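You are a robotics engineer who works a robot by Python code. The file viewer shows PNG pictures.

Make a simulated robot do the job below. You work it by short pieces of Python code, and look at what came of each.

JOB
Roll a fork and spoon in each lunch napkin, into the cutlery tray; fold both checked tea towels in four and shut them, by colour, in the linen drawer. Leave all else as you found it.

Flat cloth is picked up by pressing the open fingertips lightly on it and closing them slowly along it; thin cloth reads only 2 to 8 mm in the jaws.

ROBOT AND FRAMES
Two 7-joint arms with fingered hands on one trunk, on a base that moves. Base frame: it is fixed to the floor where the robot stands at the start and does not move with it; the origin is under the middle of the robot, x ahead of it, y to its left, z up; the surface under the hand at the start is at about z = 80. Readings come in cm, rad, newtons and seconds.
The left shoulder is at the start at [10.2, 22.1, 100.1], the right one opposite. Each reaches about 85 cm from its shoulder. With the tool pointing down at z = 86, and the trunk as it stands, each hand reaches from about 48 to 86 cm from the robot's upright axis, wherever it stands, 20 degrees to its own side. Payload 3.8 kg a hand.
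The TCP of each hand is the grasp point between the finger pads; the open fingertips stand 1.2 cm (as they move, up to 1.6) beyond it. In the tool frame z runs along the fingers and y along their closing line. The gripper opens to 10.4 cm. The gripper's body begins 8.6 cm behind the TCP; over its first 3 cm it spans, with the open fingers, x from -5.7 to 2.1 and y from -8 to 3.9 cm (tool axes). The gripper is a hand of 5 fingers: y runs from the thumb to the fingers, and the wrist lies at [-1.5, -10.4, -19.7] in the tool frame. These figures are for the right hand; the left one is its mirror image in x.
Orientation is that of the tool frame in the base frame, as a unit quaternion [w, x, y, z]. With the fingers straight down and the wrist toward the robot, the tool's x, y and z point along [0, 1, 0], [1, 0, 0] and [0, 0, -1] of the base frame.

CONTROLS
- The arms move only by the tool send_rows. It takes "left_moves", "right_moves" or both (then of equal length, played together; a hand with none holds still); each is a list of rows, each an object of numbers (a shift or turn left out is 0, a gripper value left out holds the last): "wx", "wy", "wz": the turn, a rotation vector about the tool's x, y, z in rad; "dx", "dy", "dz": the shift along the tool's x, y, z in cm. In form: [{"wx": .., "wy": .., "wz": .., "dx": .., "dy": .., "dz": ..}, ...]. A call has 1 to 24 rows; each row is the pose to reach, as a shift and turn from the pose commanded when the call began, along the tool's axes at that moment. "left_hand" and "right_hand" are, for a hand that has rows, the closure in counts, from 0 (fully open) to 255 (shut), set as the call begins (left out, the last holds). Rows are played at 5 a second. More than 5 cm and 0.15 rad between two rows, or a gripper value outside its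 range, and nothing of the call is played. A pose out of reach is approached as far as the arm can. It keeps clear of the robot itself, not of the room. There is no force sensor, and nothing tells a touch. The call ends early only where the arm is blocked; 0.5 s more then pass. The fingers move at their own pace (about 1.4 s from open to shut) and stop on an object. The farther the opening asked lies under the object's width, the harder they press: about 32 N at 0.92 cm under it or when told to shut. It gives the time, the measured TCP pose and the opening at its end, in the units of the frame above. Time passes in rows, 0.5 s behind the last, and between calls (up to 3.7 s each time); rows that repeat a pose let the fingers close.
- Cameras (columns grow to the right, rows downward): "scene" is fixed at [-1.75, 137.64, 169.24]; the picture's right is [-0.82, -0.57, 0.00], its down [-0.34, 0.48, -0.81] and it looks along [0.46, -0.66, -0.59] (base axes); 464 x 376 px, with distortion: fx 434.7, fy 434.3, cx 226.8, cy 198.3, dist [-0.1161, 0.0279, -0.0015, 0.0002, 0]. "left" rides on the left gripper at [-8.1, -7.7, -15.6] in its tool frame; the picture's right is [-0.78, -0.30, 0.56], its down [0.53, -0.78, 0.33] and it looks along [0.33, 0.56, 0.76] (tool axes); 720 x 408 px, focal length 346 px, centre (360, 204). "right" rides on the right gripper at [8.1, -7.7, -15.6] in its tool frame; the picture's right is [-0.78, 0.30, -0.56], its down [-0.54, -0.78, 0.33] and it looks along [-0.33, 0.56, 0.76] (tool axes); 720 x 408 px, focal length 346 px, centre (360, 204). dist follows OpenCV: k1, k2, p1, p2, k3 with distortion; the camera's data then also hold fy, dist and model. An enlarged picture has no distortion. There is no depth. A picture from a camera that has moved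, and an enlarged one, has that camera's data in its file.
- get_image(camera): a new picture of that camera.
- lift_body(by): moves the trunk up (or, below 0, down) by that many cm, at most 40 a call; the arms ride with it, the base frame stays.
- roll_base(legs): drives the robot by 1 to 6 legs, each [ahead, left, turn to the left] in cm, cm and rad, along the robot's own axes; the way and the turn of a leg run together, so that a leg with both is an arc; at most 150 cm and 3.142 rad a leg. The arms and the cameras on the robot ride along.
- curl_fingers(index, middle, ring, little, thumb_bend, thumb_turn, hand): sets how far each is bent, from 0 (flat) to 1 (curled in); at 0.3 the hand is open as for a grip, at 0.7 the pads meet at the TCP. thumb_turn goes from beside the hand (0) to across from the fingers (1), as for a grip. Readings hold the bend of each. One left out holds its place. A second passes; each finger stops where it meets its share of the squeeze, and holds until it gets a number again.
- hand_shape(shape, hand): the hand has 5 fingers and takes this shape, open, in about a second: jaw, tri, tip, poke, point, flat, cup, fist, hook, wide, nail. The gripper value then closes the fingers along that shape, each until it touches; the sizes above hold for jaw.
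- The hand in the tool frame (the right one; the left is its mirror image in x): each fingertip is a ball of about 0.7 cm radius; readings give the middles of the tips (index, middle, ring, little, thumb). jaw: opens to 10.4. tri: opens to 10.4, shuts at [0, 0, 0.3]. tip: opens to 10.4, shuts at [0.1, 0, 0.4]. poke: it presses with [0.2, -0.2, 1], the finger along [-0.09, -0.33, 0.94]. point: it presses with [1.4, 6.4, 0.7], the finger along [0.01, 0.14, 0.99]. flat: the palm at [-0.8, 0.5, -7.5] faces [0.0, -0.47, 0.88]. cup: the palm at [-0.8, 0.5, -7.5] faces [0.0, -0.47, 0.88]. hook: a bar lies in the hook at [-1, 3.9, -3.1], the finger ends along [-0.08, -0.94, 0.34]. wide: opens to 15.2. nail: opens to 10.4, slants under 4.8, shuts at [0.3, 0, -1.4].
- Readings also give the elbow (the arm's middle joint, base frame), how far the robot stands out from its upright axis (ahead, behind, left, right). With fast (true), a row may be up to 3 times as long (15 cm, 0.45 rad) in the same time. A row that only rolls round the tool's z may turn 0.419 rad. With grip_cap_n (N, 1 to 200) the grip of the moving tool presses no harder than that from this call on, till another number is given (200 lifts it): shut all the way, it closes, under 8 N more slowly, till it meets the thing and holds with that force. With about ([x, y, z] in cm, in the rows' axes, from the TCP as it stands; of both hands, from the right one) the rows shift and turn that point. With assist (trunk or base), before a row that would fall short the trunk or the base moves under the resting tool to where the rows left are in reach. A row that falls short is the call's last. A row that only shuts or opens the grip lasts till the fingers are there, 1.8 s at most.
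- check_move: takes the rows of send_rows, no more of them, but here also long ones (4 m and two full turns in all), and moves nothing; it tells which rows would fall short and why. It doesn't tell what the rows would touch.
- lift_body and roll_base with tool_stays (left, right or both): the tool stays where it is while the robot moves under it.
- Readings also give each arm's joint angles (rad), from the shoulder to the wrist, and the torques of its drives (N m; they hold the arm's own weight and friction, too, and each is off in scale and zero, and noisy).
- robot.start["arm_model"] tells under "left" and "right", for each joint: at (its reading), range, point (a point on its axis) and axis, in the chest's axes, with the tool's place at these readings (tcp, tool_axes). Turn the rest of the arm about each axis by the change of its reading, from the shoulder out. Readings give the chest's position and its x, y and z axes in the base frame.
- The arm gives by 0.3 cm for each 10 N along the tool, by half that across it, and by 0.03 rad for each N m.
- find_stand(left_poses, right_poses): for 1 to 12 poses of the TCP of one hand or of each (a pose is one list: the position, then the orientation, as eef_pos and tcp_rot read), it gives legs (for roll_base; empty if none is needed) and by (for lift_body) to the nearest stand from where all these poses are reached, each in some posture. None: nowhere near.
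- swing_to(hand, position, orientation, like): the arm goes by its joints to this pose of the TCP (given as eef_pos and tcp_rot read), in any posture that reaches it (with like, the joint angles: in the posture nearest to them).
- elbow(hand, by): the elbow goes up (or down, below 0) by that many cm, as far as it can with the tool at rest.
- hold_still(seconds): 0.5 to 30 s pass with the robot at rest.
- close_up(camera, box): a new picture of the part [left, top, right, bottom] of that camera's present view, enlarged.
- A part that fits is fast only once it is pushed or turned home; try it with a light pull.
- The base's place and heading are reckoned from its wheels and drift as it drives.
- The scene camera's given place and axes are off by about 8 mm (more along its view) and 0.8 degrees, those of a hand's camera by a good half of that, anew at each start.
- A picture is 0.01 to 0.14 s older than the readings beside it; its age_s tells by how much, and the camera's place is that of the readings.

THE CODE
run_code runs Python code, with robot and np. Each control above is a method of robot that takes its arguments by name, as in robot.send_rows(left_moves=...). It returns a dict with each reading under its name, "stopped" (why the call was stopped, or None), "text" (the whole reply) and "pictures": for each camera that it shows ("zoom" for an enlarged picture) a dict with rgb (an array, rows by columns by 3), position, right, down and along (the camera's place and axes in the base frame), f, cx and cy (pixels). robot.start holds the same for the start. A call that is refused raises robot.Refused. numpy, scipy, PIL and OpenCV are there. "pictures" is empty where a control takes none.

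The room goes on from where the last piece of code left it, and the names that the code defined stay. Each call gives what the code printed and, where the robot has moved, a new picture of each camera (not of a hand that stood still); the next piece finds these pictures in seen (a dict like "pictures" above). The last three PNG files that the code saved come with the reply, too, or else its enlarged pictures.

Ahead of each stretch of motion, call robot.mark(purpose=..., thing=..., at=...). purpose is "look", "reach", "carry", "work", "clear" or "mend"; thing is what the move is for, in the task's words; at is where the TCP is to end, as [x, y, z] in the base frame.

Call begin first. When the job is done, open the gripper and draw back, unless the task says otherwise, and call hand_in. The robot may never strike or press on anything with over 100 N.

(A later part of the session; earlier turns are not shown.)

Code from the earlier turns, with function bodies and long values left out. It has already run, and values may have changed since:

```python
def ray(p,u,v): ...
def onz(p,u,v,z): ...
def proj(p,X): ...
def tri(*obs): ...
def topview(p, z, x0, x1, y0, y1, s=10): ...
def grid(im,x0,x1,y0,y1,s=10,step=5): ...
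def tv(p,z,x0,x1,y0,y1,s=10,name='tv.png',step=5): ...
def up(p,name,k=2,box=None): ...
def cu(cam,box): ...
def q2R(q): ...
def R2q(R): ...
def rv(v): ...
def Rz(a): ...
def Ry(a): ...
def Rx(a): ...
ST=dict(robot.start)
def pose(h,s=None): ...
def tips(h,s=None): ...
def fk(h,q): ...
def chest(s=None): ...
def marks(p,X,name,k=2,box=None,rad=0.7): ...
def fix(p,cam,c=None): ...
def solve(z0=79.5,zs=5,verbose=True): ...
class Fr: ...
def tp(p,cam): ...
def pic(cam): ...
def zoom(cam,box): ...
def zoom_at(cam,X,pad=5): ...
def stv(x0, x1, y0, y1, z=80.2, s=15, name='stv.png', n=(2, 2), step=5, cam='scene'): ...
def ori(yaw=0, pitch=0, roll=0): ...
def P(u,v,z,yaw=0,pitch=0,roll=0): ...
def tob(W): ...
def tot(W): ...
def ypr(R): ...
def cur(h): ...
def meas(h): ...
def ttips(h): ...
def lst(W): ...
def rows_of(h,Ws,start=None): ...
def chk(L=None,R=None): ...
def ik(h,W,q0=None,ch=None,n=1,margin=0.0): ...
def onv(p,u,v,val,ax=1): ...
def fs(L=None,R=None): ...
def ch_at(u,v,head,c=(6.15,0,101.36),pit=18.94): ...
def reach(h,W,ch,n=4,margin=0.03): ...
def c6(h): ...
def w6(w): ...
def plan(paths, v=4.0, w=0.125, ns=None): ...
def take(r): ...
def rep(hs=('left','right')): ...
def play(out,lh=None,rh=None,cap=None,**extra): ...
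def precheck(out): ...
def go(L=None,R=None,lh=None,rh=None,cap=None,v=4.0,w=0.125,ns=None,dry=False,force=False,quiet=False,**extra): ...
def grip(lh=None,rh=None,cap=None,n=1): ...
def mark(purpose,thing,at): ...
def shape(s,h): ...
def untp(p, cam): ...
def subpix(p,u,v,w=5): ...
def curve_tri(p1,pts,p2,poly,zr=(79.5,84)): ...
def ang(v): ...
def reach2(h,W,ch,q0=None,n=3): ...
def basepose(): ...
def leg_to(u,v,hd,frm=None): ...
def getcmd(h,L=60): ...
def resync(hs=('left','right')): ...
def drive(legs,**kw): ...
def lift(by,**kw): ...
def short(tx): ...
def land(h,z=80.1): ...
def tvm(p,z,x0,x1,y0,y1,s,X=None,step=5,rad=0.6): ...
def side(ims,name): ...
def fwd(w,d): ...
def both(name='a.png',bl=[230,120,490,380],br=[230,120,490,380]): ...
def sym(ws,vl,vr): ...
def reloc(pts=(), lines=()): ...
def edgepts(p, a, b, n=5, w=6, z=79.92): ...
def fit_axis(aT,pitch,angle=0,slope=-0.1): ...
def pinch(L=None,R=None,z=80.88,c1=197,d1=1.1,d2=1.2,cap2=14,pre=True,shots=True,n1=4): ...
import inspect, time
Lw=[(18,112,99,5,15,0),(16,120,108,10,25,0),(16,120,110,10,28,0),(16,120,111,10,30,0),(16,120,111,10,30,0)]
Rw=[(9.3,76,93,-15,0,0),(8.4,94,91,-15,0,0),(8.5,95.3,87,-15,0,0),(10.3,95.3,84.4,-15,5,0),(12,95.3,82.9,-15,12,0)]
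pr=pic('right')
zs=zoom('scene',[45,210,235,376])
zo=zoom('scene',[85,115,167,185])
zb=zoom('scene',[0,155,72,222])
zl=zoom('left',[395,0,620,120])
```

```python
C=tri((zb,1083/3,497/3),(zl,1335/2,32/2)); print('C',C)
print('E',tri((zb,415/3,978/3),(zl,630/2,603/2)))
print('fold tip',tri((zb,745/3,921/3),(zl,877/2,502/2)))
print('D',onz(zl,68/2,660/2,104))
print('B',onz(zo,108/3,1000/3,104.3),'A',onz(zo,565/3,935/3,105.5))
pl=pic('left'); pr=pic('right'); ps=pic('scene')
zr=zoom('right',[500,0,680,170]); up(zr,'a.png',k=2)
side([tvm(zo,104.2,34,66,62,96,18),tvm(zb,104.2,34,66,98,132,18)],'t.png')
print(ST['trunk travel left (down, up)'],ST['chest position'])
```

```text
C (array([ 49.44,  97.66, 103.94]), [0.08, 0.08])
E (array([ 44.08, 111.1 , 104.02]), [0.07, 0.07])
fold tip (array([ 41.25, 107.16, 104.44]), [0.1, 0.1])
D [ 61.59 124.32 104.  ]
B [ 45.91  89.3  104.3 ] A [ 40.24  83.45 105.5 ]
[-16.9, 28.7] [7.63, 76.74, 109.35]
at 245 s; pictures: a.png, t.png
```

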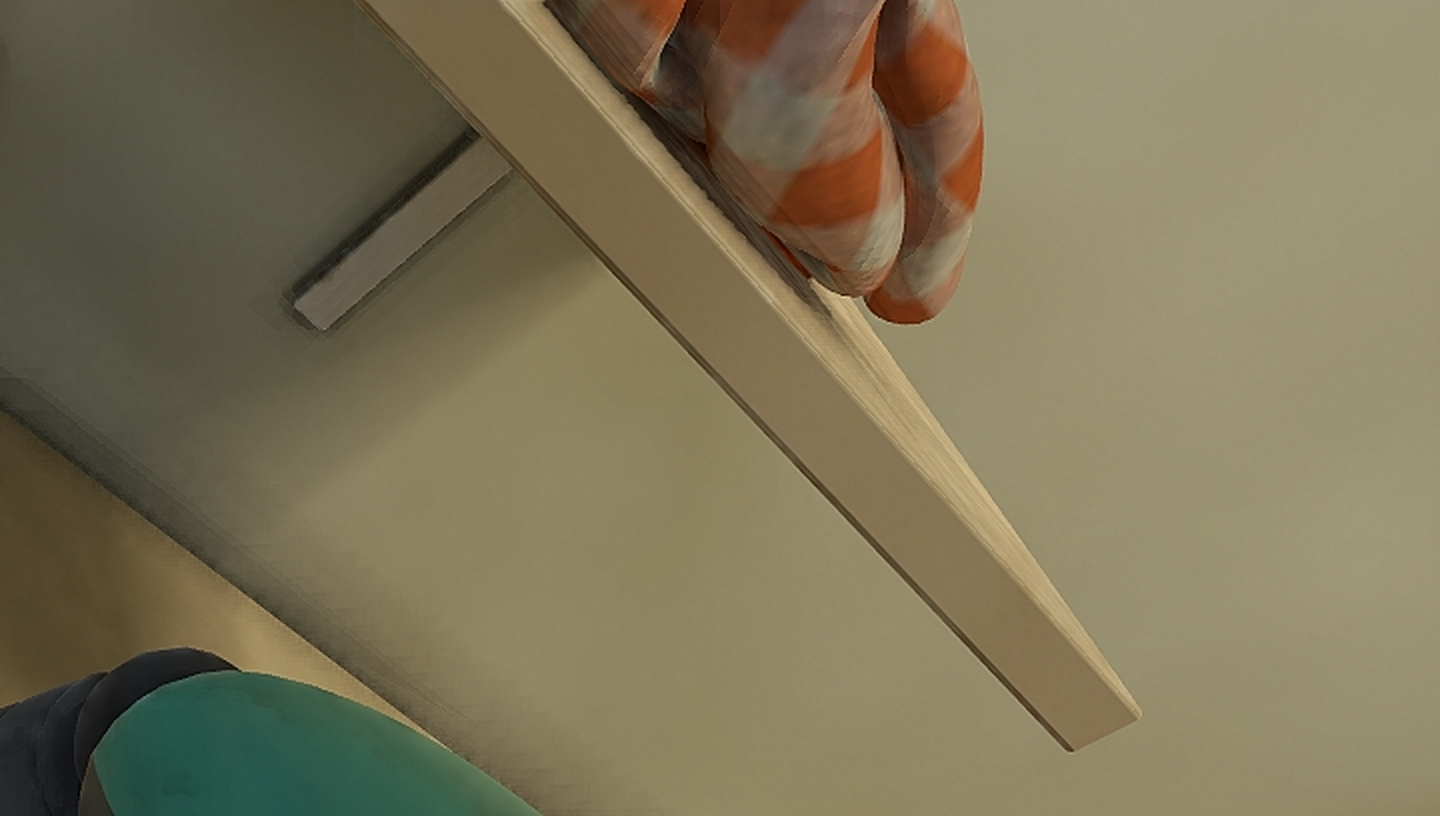

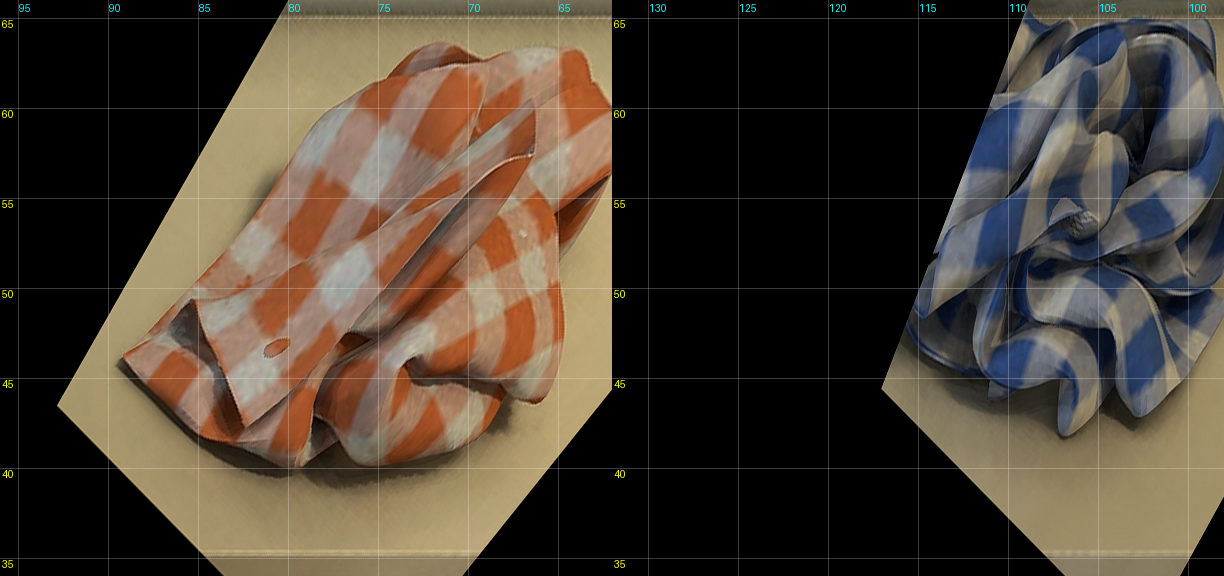

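```python
def chest_for(l):
    # rough chest model against lift from start
    x=np.interp(l,[-10,0,7,14,21,35],[9.4,6.15,3.7,1.2,-1,-1]); z=np.interp(l,[-10,0,7,14,21,35],[90,101.36,109.25,116.9,124.3,138.3]); p=np.interp(l,[-10,0,7,14,21,35],[28,18.94,12.4,5.9,0,0])
    return (x,0,z),p
for l in [7,12,17]:
  c,pt=chest_for(l)
  for bu,bv in [(-30,90),(-30,98),(-28,94),(-28,102)]:
    ch=ch_at(bu,bv,0,c,pt)
    print(l,bu,bv,'R',[round(reach2('right',P(46,87,104.9,y,0,0),ch),2) for y in [0,15,30]],'L',[round(reach2('left',P(u,v,104.9,y,p,0),ch),2) for u,v,y,p in [(49,99.5,0,0),(48,100,-20,0),(45,103,-20,20),(45,111,0,0),(45,111,0,25)]])
```

```text
7 -30 90 R [0.3, 0.3, 0.8] L [1.2, 0.9, 0.0, 0.0, 0.0]
7 -30 98 R [0.0, 0.0, 0.1] L [2.5, 1.9, 0.0, 0.0, 0.0]
7 -28 94 R [0.0, 0.0, 0.0] L [0.5, 0.0, 0.0, 0.0, 0.0]
7 -28 102 R [0.0, 0.0, 0.0] L [2.1, 1.3, 0.0, 0.0, 0.0]
12 -30 90 R [0.6, 0.6, 1.2] L [1.6, 1.3, 0.0, 0.0, 0.0]
12 -30 98 R [0.0, 0.0, 0.4] L [2.8, 2.2, 0.0, 0.0, 0.0]
12 -28 94 R [0.0, 0.0, 0.0] L [0.8, 0.3, 0.0, 0.0, 0.0]
12 -28 102 R [0.0, 0.0, 0.0] L [2.4, 1.6, 0.0, 0.0, 0.0]
17 -30 90 R [1.2, 1.2, 1.8] L [2.3, 1.9, 0.0, 0.0, 0.0]
17 -30 98 R [0.0, 0.3, 1.1] L [3.6, 2.9, 0.0, 0.0, 0.0]
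17 -28 94 R [0.0, 0.0, 0.0] L [1.4, 1.0, 0.0, 0.0, 0.0]
17 -28 102 R [0.0, 0.0, 0.0] L [3.1, 2.3, 0.0, 0.0, 0.0]
at 245 s; pictures: none, as the robot has not moved
```

```python
mark('reach','checked tea towels on the shelf',(30,85,116))
Lw=[(18,108,115,0,25,0),(21.5,92,117,-10,20,0)]
Rw=[(13,80,104,0,12,0),(21.5,66,116,5,12,0)]
go(L=Lw,R=Rw,lh=120,rh=120,ns=[4,5])
leg=leg_to(-29.3,93.5,0); print(leg)
t0=time.time()
try:
    drive([leg])
except Exception as e:
    print('ERR',e)
print(time.time()-t0)
```

```text
left at [ 21.4   91.72 116.94] [-9.9 19.8  0. ] err [-0.1  -0.28 -0.06] w 5.35 tipz [117.78 117.72 118.08 119.41 115.44] elbow [ -9. 118. 112.]
right at [ 21.52  66.07 115.79] [ 4.8 11.9  0.1] err [ 0.02  0.07 -0.21] w 5.4 tipz [116.08 116.14 120.94 121.74 114.76] elbow [ -7.  39. 116.]
[8.29237777413237, 17.2276455284014, 0.00618409084253023]
stopped None base [-29.36  94.07   0.62] t 250.4
left at [ 29.76 110.14 116.73] [-9.3 19.9 -0.1] err [ 0.07  0.16 -0.1 ] w 5.35 tipz [117.57 117.51 117.87 119.19 115.22] elbow [ -1. 136. 112.]
right at [ 29.93  84.23 115.84] [ 5.3 11.7 -0.2] err [ 0.19  0.07 -0.13] w 5.4 tipz [116.12 116.18 121.   121.81 114.82] elbow [  2.  57. 116.]
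6.82888650894165
at 250 s; pictures: scene, right, left
```

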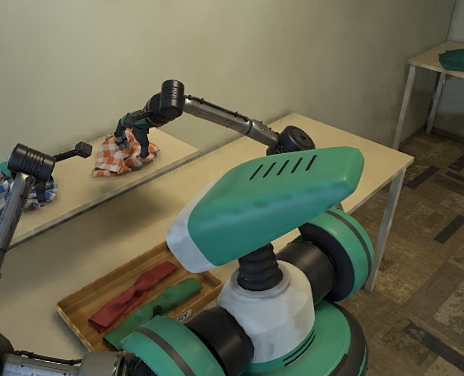

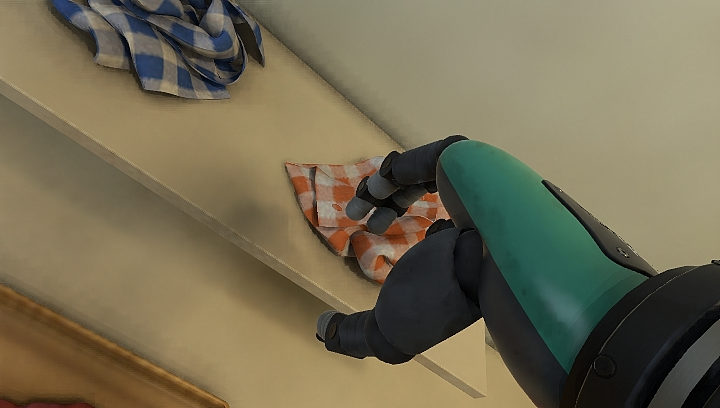

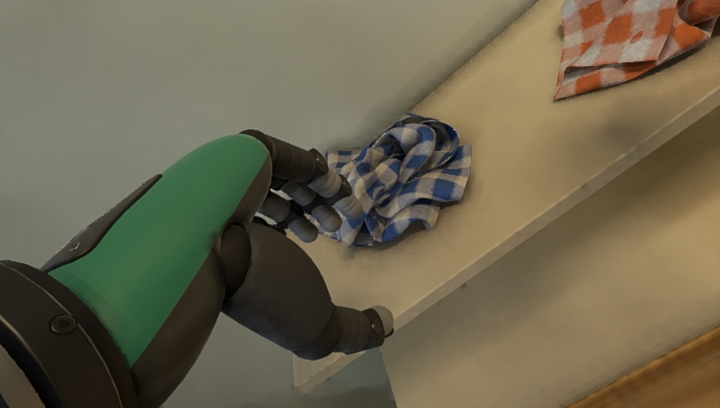

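```python
r1=zoom('right',[265,140,425,290]); r2=zoom('right',[100,0,290,120]); l1=zoom('left',[530,0,720,115]); l2=zoom('left',[330,100,490,260])
up(r1,'r1.png',k=2); up(r2,'r2.png',k=2); up(l1,'l1.png',k=2)
```

```text
at 250 s; pictures: r1.png, r2.png, l1.png
```

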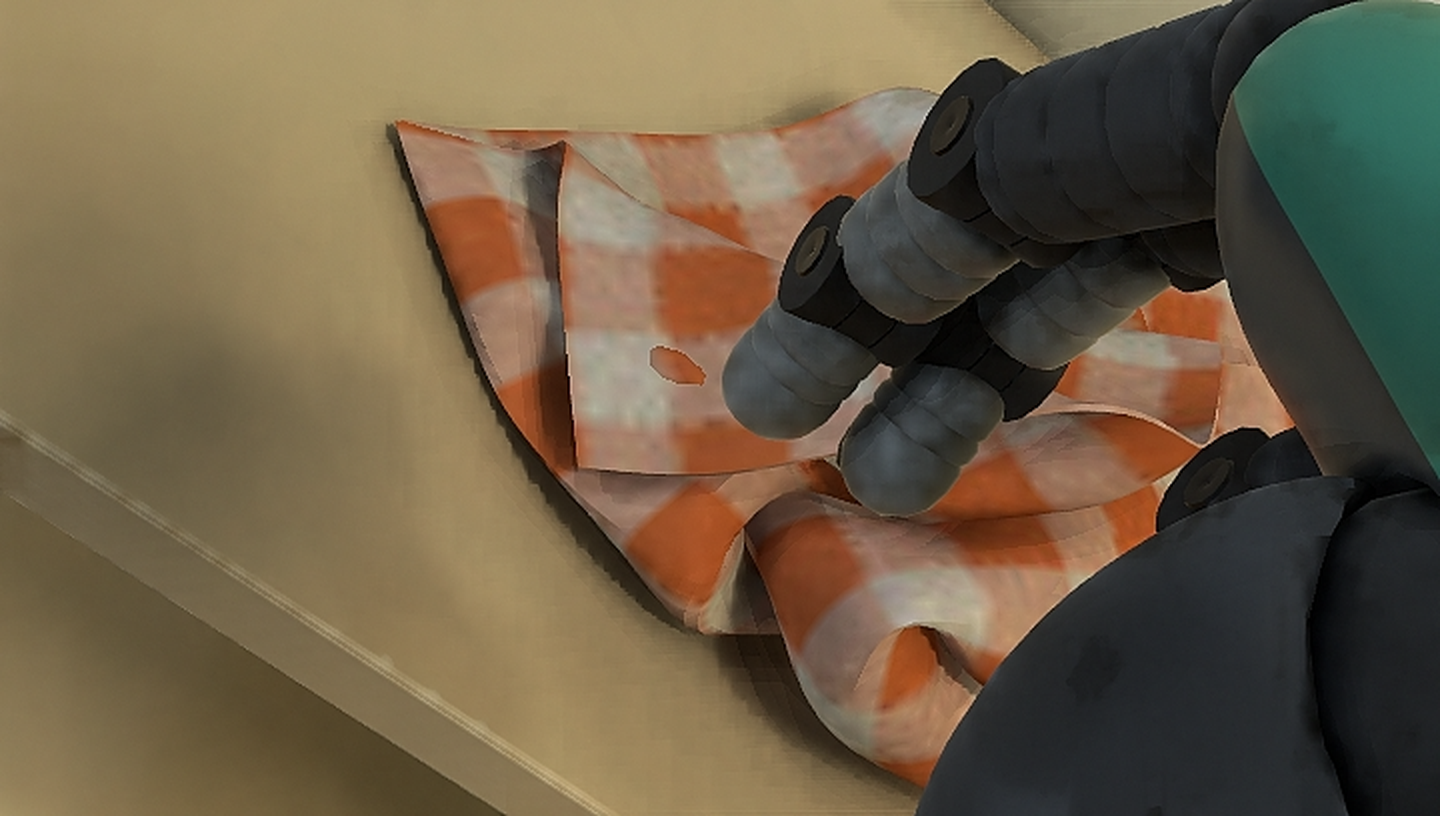

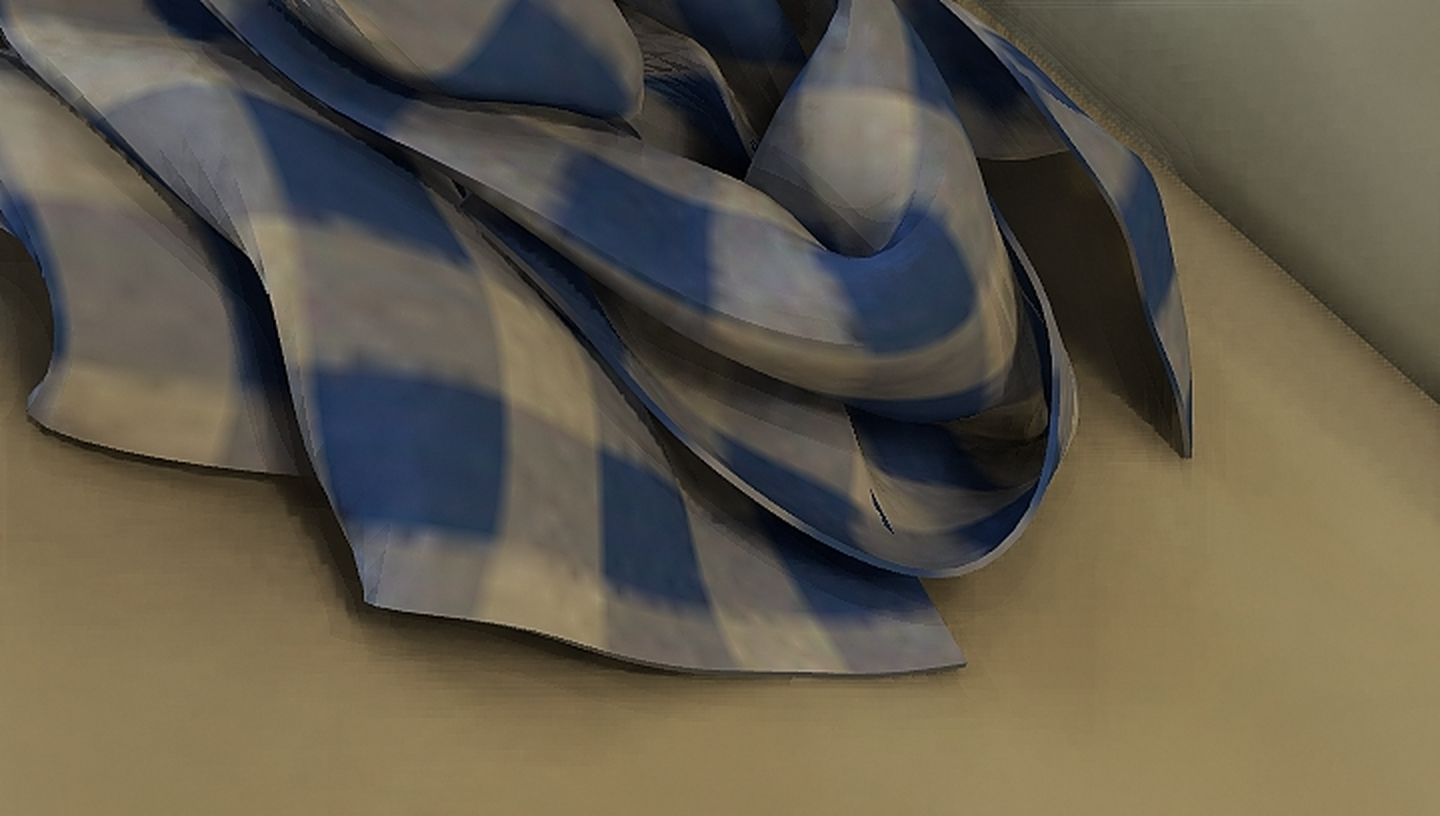

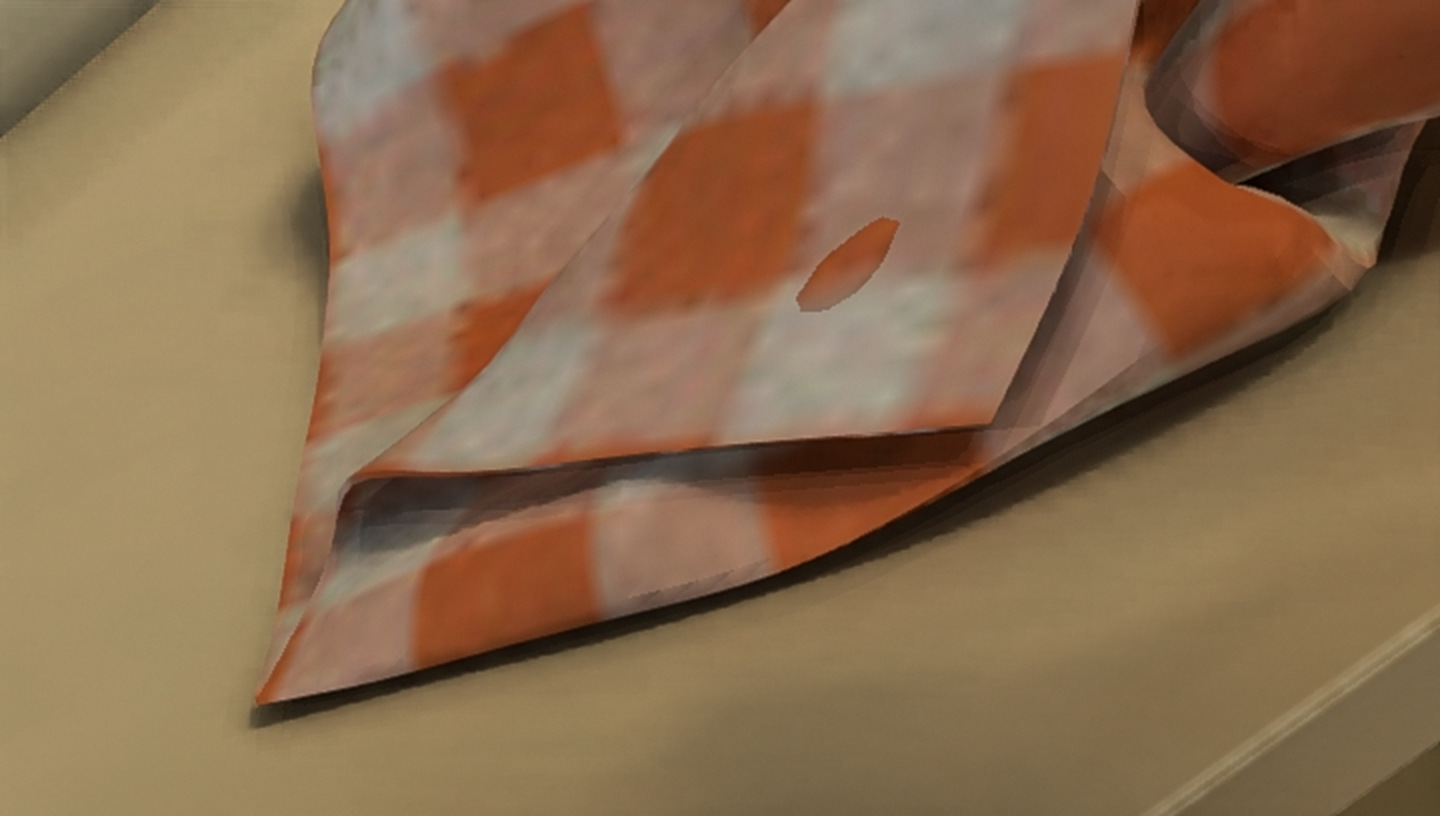

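```python
print('A rl',tri((r1,579/2,468/2),(l1,993/2,424/2)),' with scene',tri((r1,579/2,468/2),(l1,993/2,424/2),(zo,565/3,935/3)))
print('B rl',tri((r1,396/2,123/2),(l1,257/2,704/2)),tri((r1,396/2,123/2),(l1,257/2,704/2),(zo,108/3,1000/3)))
print('curl',tri((r1,564/2,143/2),(l1,352/2,480/2)))
print('spot',tri((r1,677/2,366/2),(l1,848/2,265/2)))
print('fold right',tri((r1,705/2,630/2),(l1,1368/2,268/2)))
up(l2,'l2.png',k=2)
side([tvm(r1,105,34,56,72,94,28),tvm(l1,105,34,56,72,94,28)],'t.png')
side([tvm(r2,104,36,62,90,114,24),tvm(l2,104,36,62,90,114,24)],'t2.png')
```

```text
A rl (array([ 40.45,  83.78, 105.05]), [0.03, 0.03])  with scene (array([ 40.06,  83.85, 105.5 ]), [0.07, 0.25, 0.32])
B rl (array([ 45.73,  89.87, 104.2 ]), [0.01, 0.01]) (array([ 45.07,  89.93, 104.8 ]), [0.02, 0.26, 0.24])
curl (array([ 46.82,  87.06, 105.47]), [0.03, 0.03])
spot (array([ 42.45,  83.4 , 106.64]), [0.03, 0.03])
fold right (array([ 39.99,  79.84, 103.93]), [0.06, 0.06])
at 250 s; pictures: l2.png, t.png, t2.png
```

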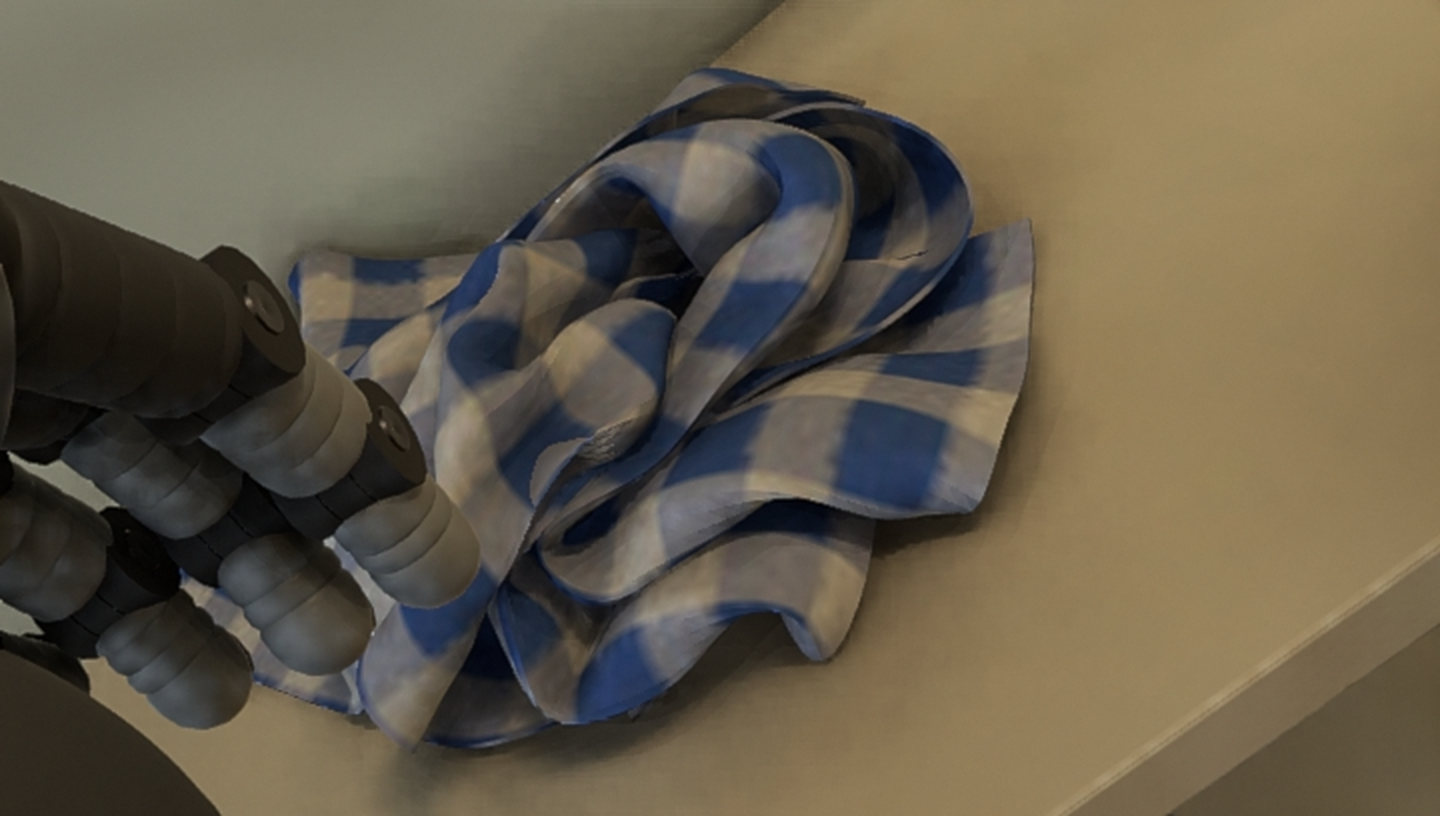

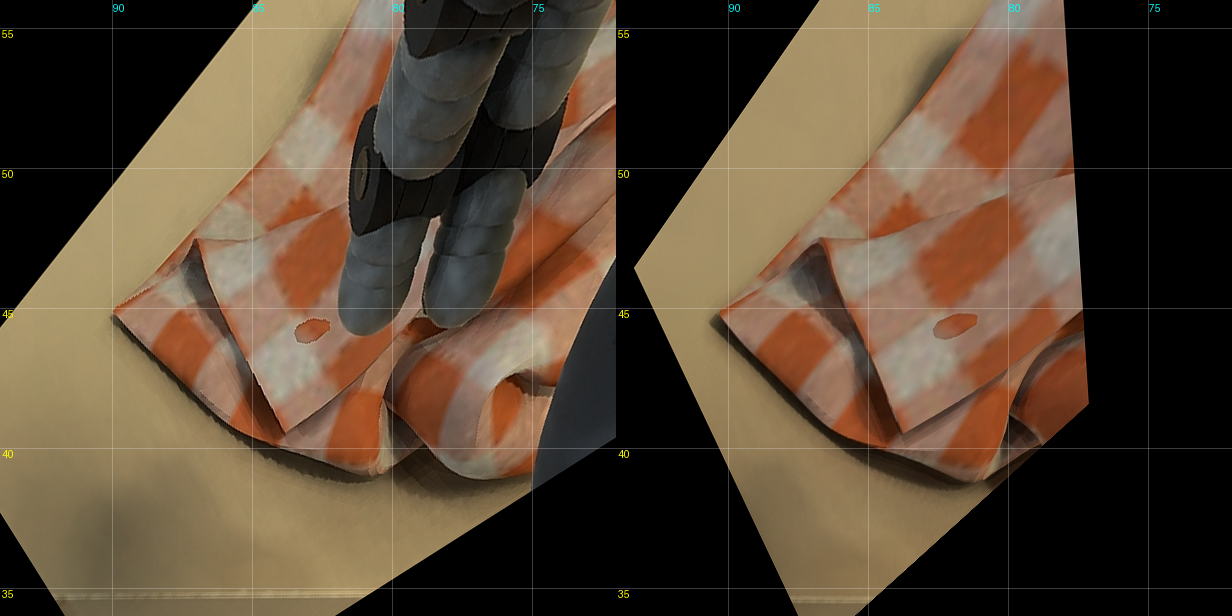

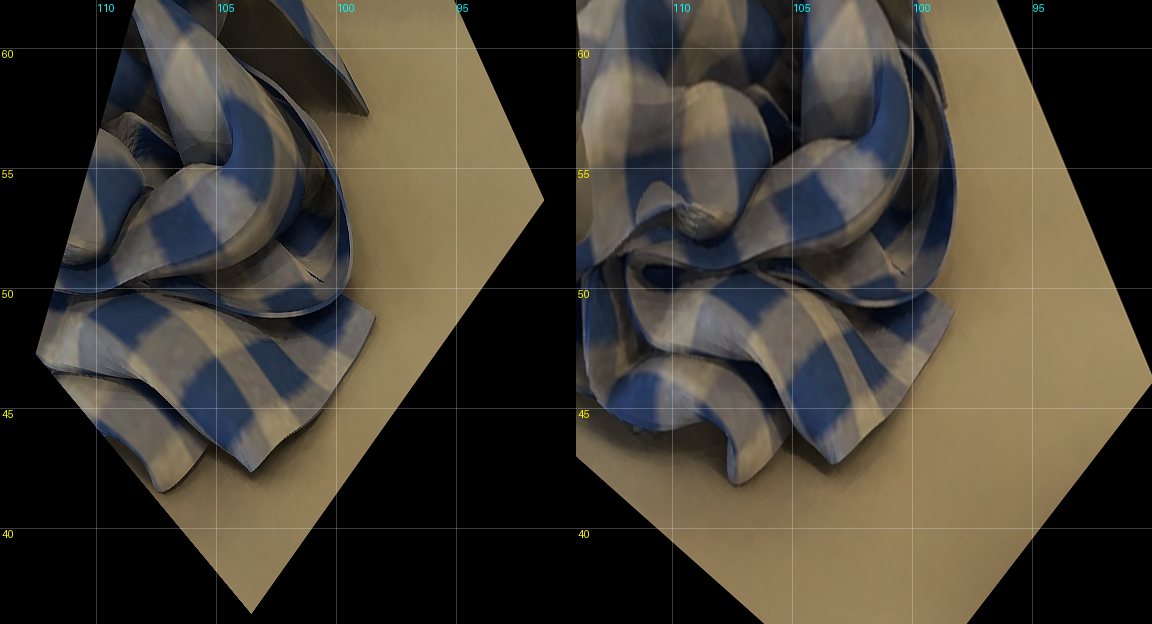

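```python
print('C',tri((r2,965/2,662/2),(l2,1030/2,218/2)))
print('G',tri((r2,368/2,603/2),(l2,975/2,511/2)))
print('H',tri((r2,30/2,415/2),(l2,820/2,660/2)))
print('F',tri((r2,1190/2,457/2),(l2,864/2,102/2)))
print('blue sq corners',tri((r2,495/2,538/2),(l2,950/2,428/2)),tri((r2,497/2,392/2),(l2,858/2,400/2)),tri((r2,315/2,370/2),(l2,838/2,490/2)))
pl=pic('left');pr=pic('right')
for z in [103.6,103.8,104.0]:
    print(z,onz(r1,300/2,617/2,z).round(2),onz(l1,1300/2,702/2,z).round(2))
for h,W in [('right',P(46,87.8,104.8,0,0,0)),('left',P(43.5,103.3,105.3,-10,12,0))]:
    print(h,reach2(h,W,ch_at(-29.36,94.07,0.62,(3.7,0,109.25),12.4)))
```

```text
C (array([ 48.53,  98.28, 104.31]), [0.03, 0.03])
G (array([ 41.9 , 103.29, 104.54]), [0.06, 0.06])
H (array([ 41.66, 107.44, 104.03]), [0.13, 0.13])
F (array([ 57.2 ,  98.59, 104.14]), [0.04, 0.04])
blue sq corners (array([ 43.03, 102.66, 105.67]), [0.02, 0.02]) (array([ 44.07, 103.66, 106.79]), [0.04, 0.04]) (array([ 42.72, 105.05, 106.43]), [0.03, 0.03])
103.6 [ 35.61  86.55 103.6 ] [ 35.81  85.09 103.6 ]
103.8 [ 35.47  86.58 103.8 ] [ 35.65  85.24 103.8 ]
104.0 [ 35.34  86.62 104.  ] [ 35.49  85.39 104.  ]
right 0.0
left 0.0
at 250 s; pictures: none, as the robot has not moved
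```

```python
mark('reach','orange checked tea towel',(46,87.8,104.9))
go(R=[(42,87.2,112,3,4,0),(46,87.8,107.5,0,0,0),(46,87.8,105.1,0,0,0)],rh=104,ns=[4,3,2])
print(ttips('right').round(1))
r1=zoom('right',[230,120,490,380]); up(r1,'a.png',k=2)
```

```text
right at [ 45.84  87.69 105.16] [ 0.2  0.2 -0.1] err [-0.16 -0.11  0.06] w 5.98 tipz [104.75 104.8  110.58 111.41 104.86] elbow [  7.  74. 115.]
[[ 49.5  88.6 104.8]
 [ 49.6  86.8 104.8]
 [ 45.1  85.2 110.6]
 [ 45.   83.9 111.4]
 [ 42.1  87.6 104.9]]
at 253 s; pictures: scene, right, a.png
```

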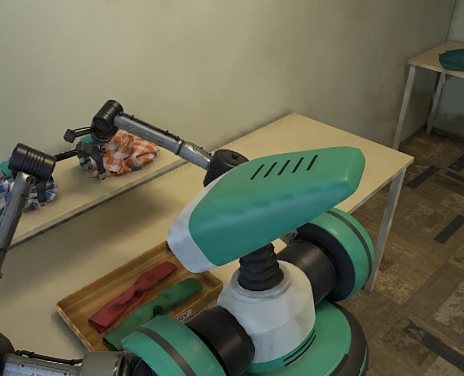

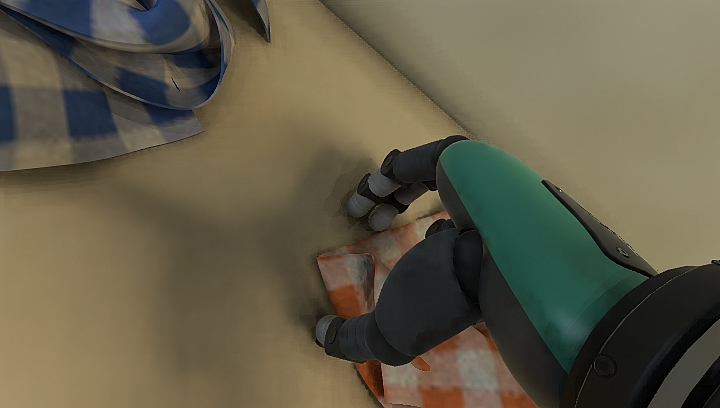

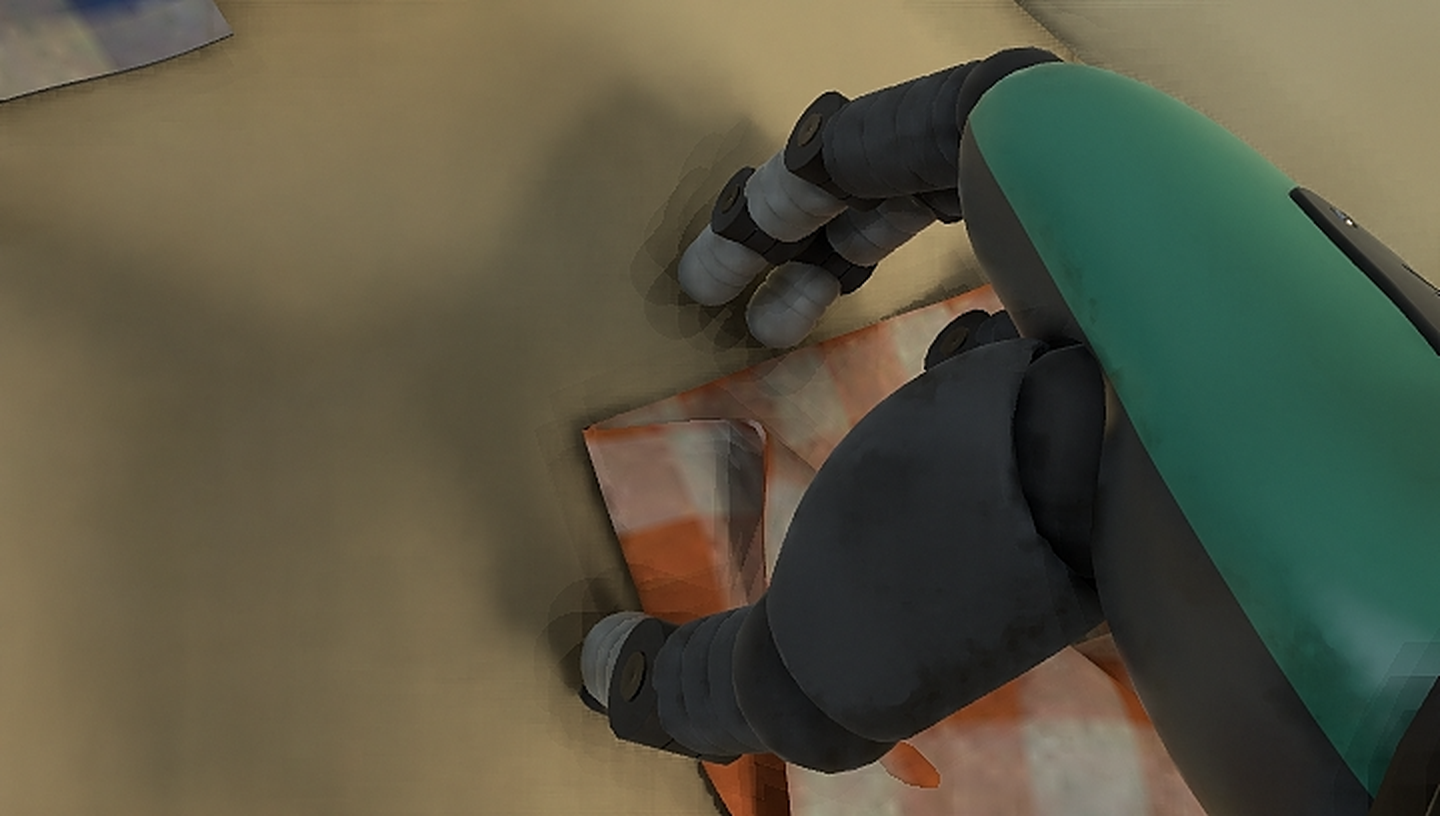

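```python
go(R=[(46,87.7,104.8,0,0.5,0),(46,87.7,104.8,0,0.5,0)],rh=255,cap=7,ns=[1,9],quiet=True)
go(R=[(46,87.7,105.0,0,0.5,0),(45.8,87.5,109,0,3,0)],rh=255,cap=14,ns=[3,3])
print(ttips('right').round(1))
```

```text
right at [ 45.71  87.32 108.84] [0.2 2.6 0.1] err [-0.09 -0.18 -0.16] w 0.28 tipz [108.6  108.69 115.49 115.78 108.57] elbow [  6.  74. 117.]
[[ 45.4  88.  108.6]
 [ 45.2  86.3 108.7]
 [ 45.   84.8 115.5]
 [ 44.8  83.5 115.8]
 [ 44.   87.4 108.6]]
at 258 s; pictures: scene, right
```

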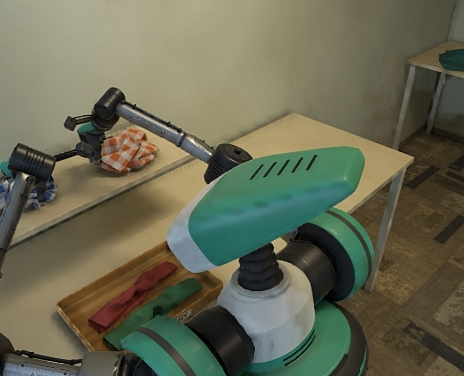

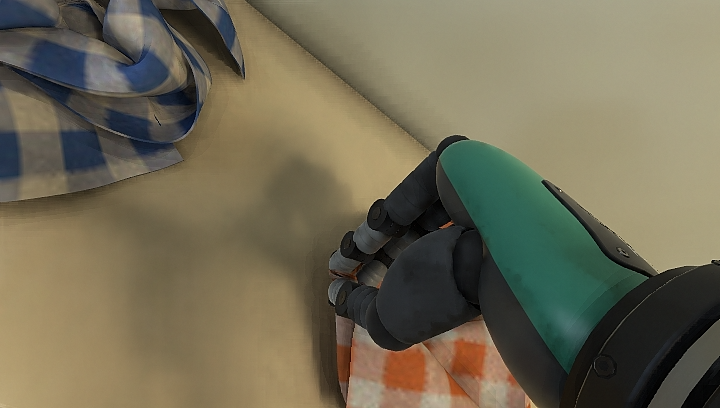

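```python
shape('tri','left')
mark('reach','blue checked tea towel',(43.1,102.8,106.3))
Lw=[(33,108,115,-10,20,0),(41,103.2,111,-8,22,0),(43.1,102.8,106.5,-8,22,0)]
Rw=[(44,80,121,0,20,0),(42,75,135,0,42,0),(39,72,143,0,55,0)]
go(L=Lw,R=Rw,lh=130,ns=[5,5,4])
print(ttips('left').round(1))
l1=zoom('left',[230,120,490,380]); up(l1,'a.png',k=2)
```

```text
left at [ 42.95 102.68 106.37] [-8.2 22.   0. ] err [-0.15 -0.12 -0.13] w 5.02 tipz [107.16 107.19 111.26 111.71 104.81] elbow [  5. 128. 108.]
right at [ 38.91  71.77 142.94] [ 0.1 55.1 -0.3] err [-0.09 -0.23 -0.06] w 0.27 tipz [142.57 142.46 146.42 146.43 141.4 ] elbow [ -1.  57. 122.]
[[ 45.9 101.4 107.2]
 [ 46.3 103.1 107.2]
 [ 40.6 105.5 111.3]
 [ 40.5 106.7 111.7]
 [ 40.1 103.1 104.8]]
at 265 s; pictures: scene, right, left, a.png
```

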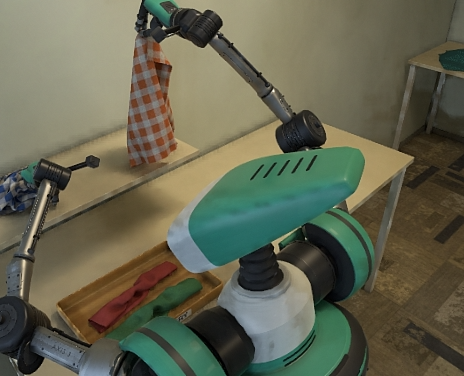

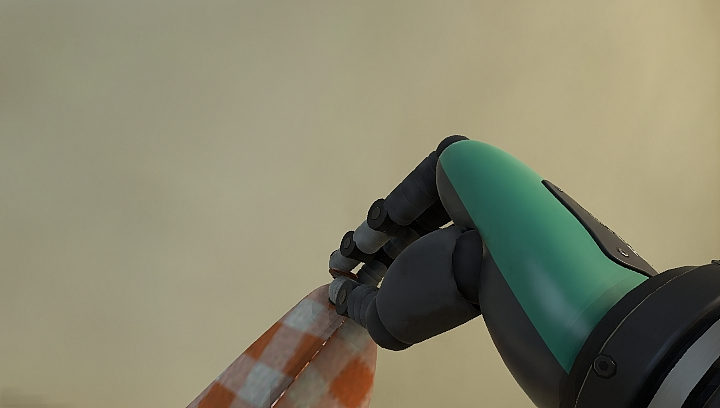

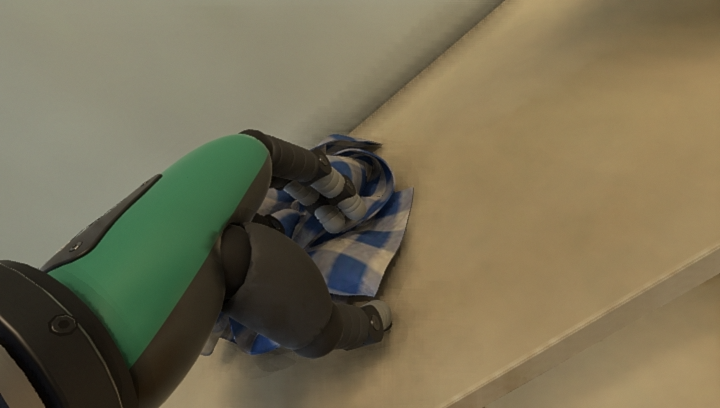

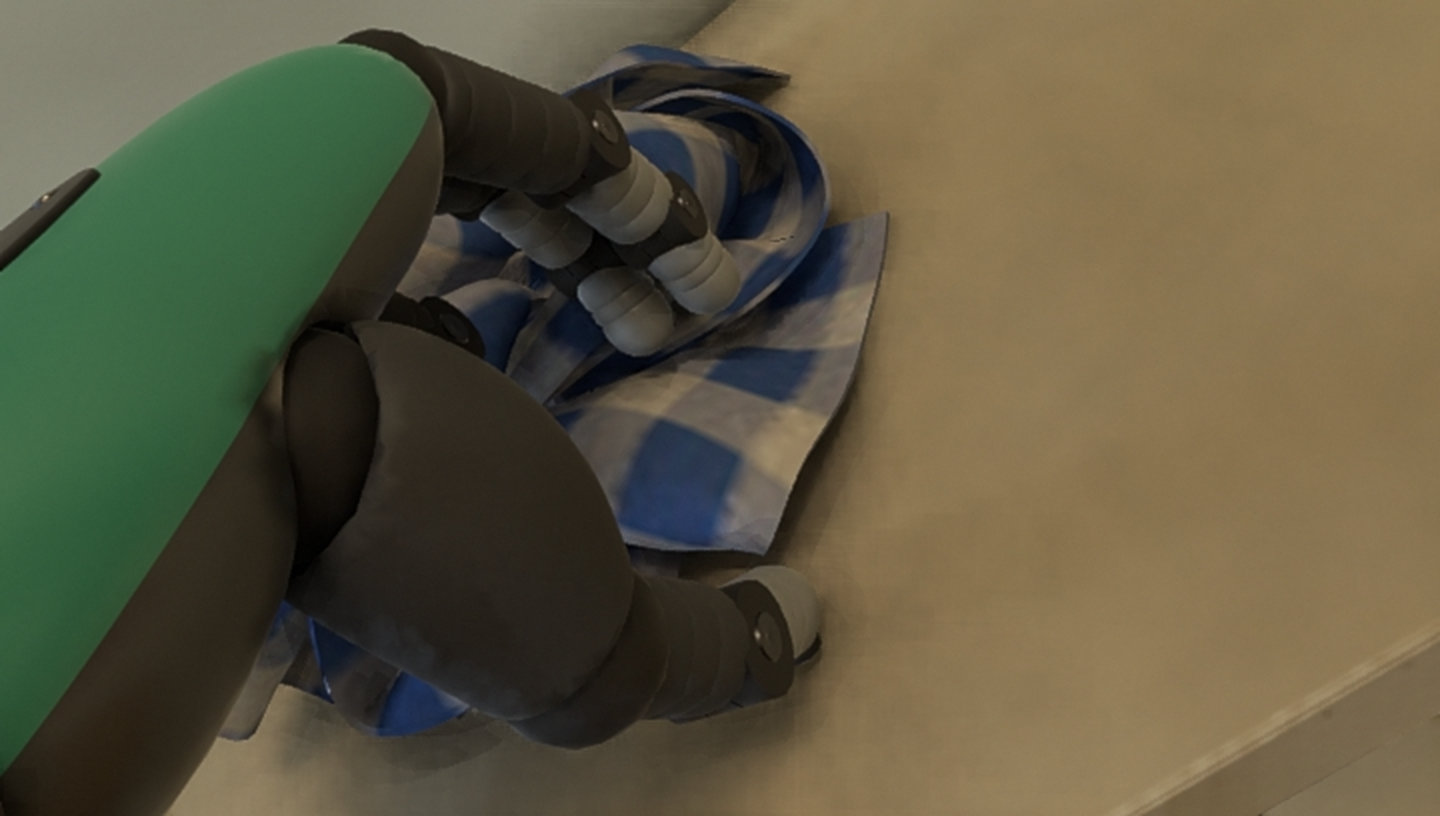

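```python
go(L=[(43.8,102.8,105.6,-8,22,0),(43.8,102.8,105.6,-8,22,0)],lh=255,cap=7,ns=[5,3],quiet=True)
go(L=[(43.8,102.8,105.9,-8,22,0),(43.3,103,111,-8,24,0)],lh=255,cap=14,ns=[2,3])
zs=zoom('scene',[100,0,230,175]); up(zs,'s.png',k=2)
```

```text
left at [ 43.11 102.95 110.96] [-8.2 24.1 -0. ] err [-0.19 -0.05 -0.04] w 0.01 tipz [110.63 110.75 116.81 117.23 110.37] elbow [  5. 127. 110.]
at 271 s; pictures: scene, left, s.png
```

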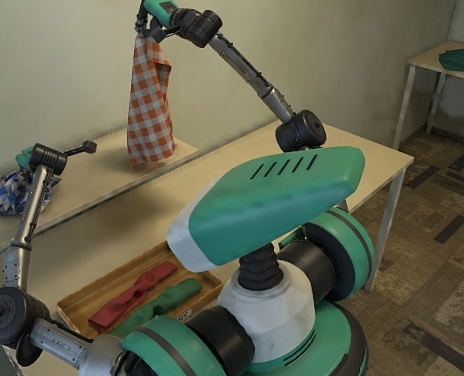

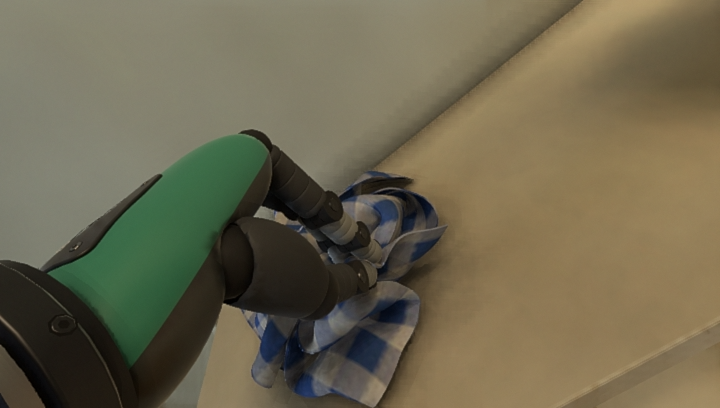

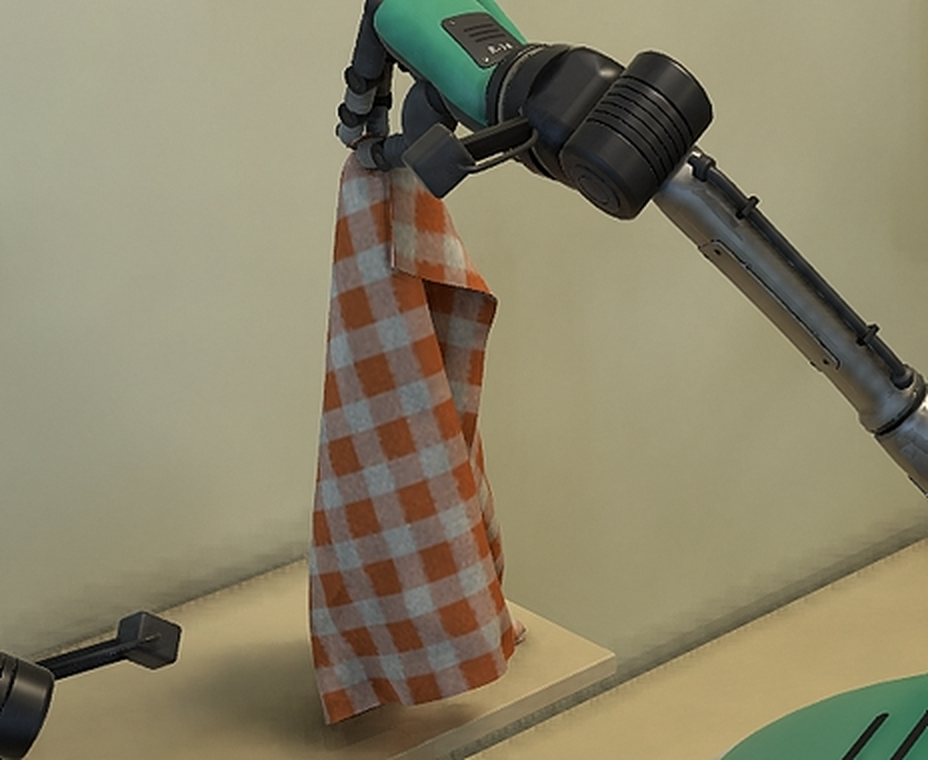

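```python
mark('carry','both checked tea towels to the table',(24,108,146))
Lw=[(43,105,126,-6,36,0),(41,107,142,-3,54,0),(25,109,146,0,65,0)]
Rw=[(38.5,71.5,145,0,57,0),(34,71,146,0,60,0),(25,72,146,0,65,0)]
go(L=Lw,R=Rw,ns=[4,4,6])
zs=zoom('scene',[0,0,260,260]); up(zs,'s.png',k=3)
```

```text
left at [ 24.95 108.63 145.95] [ 0.1 64.8 -0.1] err [-0.05 -0.37 -0.05] w 0.01 tipz [145.85 146.06 148.33 148.5  144.93] elbow [ -1. 132. 121.]
right at [ 25.01  71.96 145.99] [ 0.1 64.9 -0.3] err [ 0.01 -0.04 -0.01] w 0.27 tipz [145.63 145.48 148.45 148.4  144.34] elbow [ -6.  50. 120.]
at 276 s; pictures: scene, right, left, s.png
```

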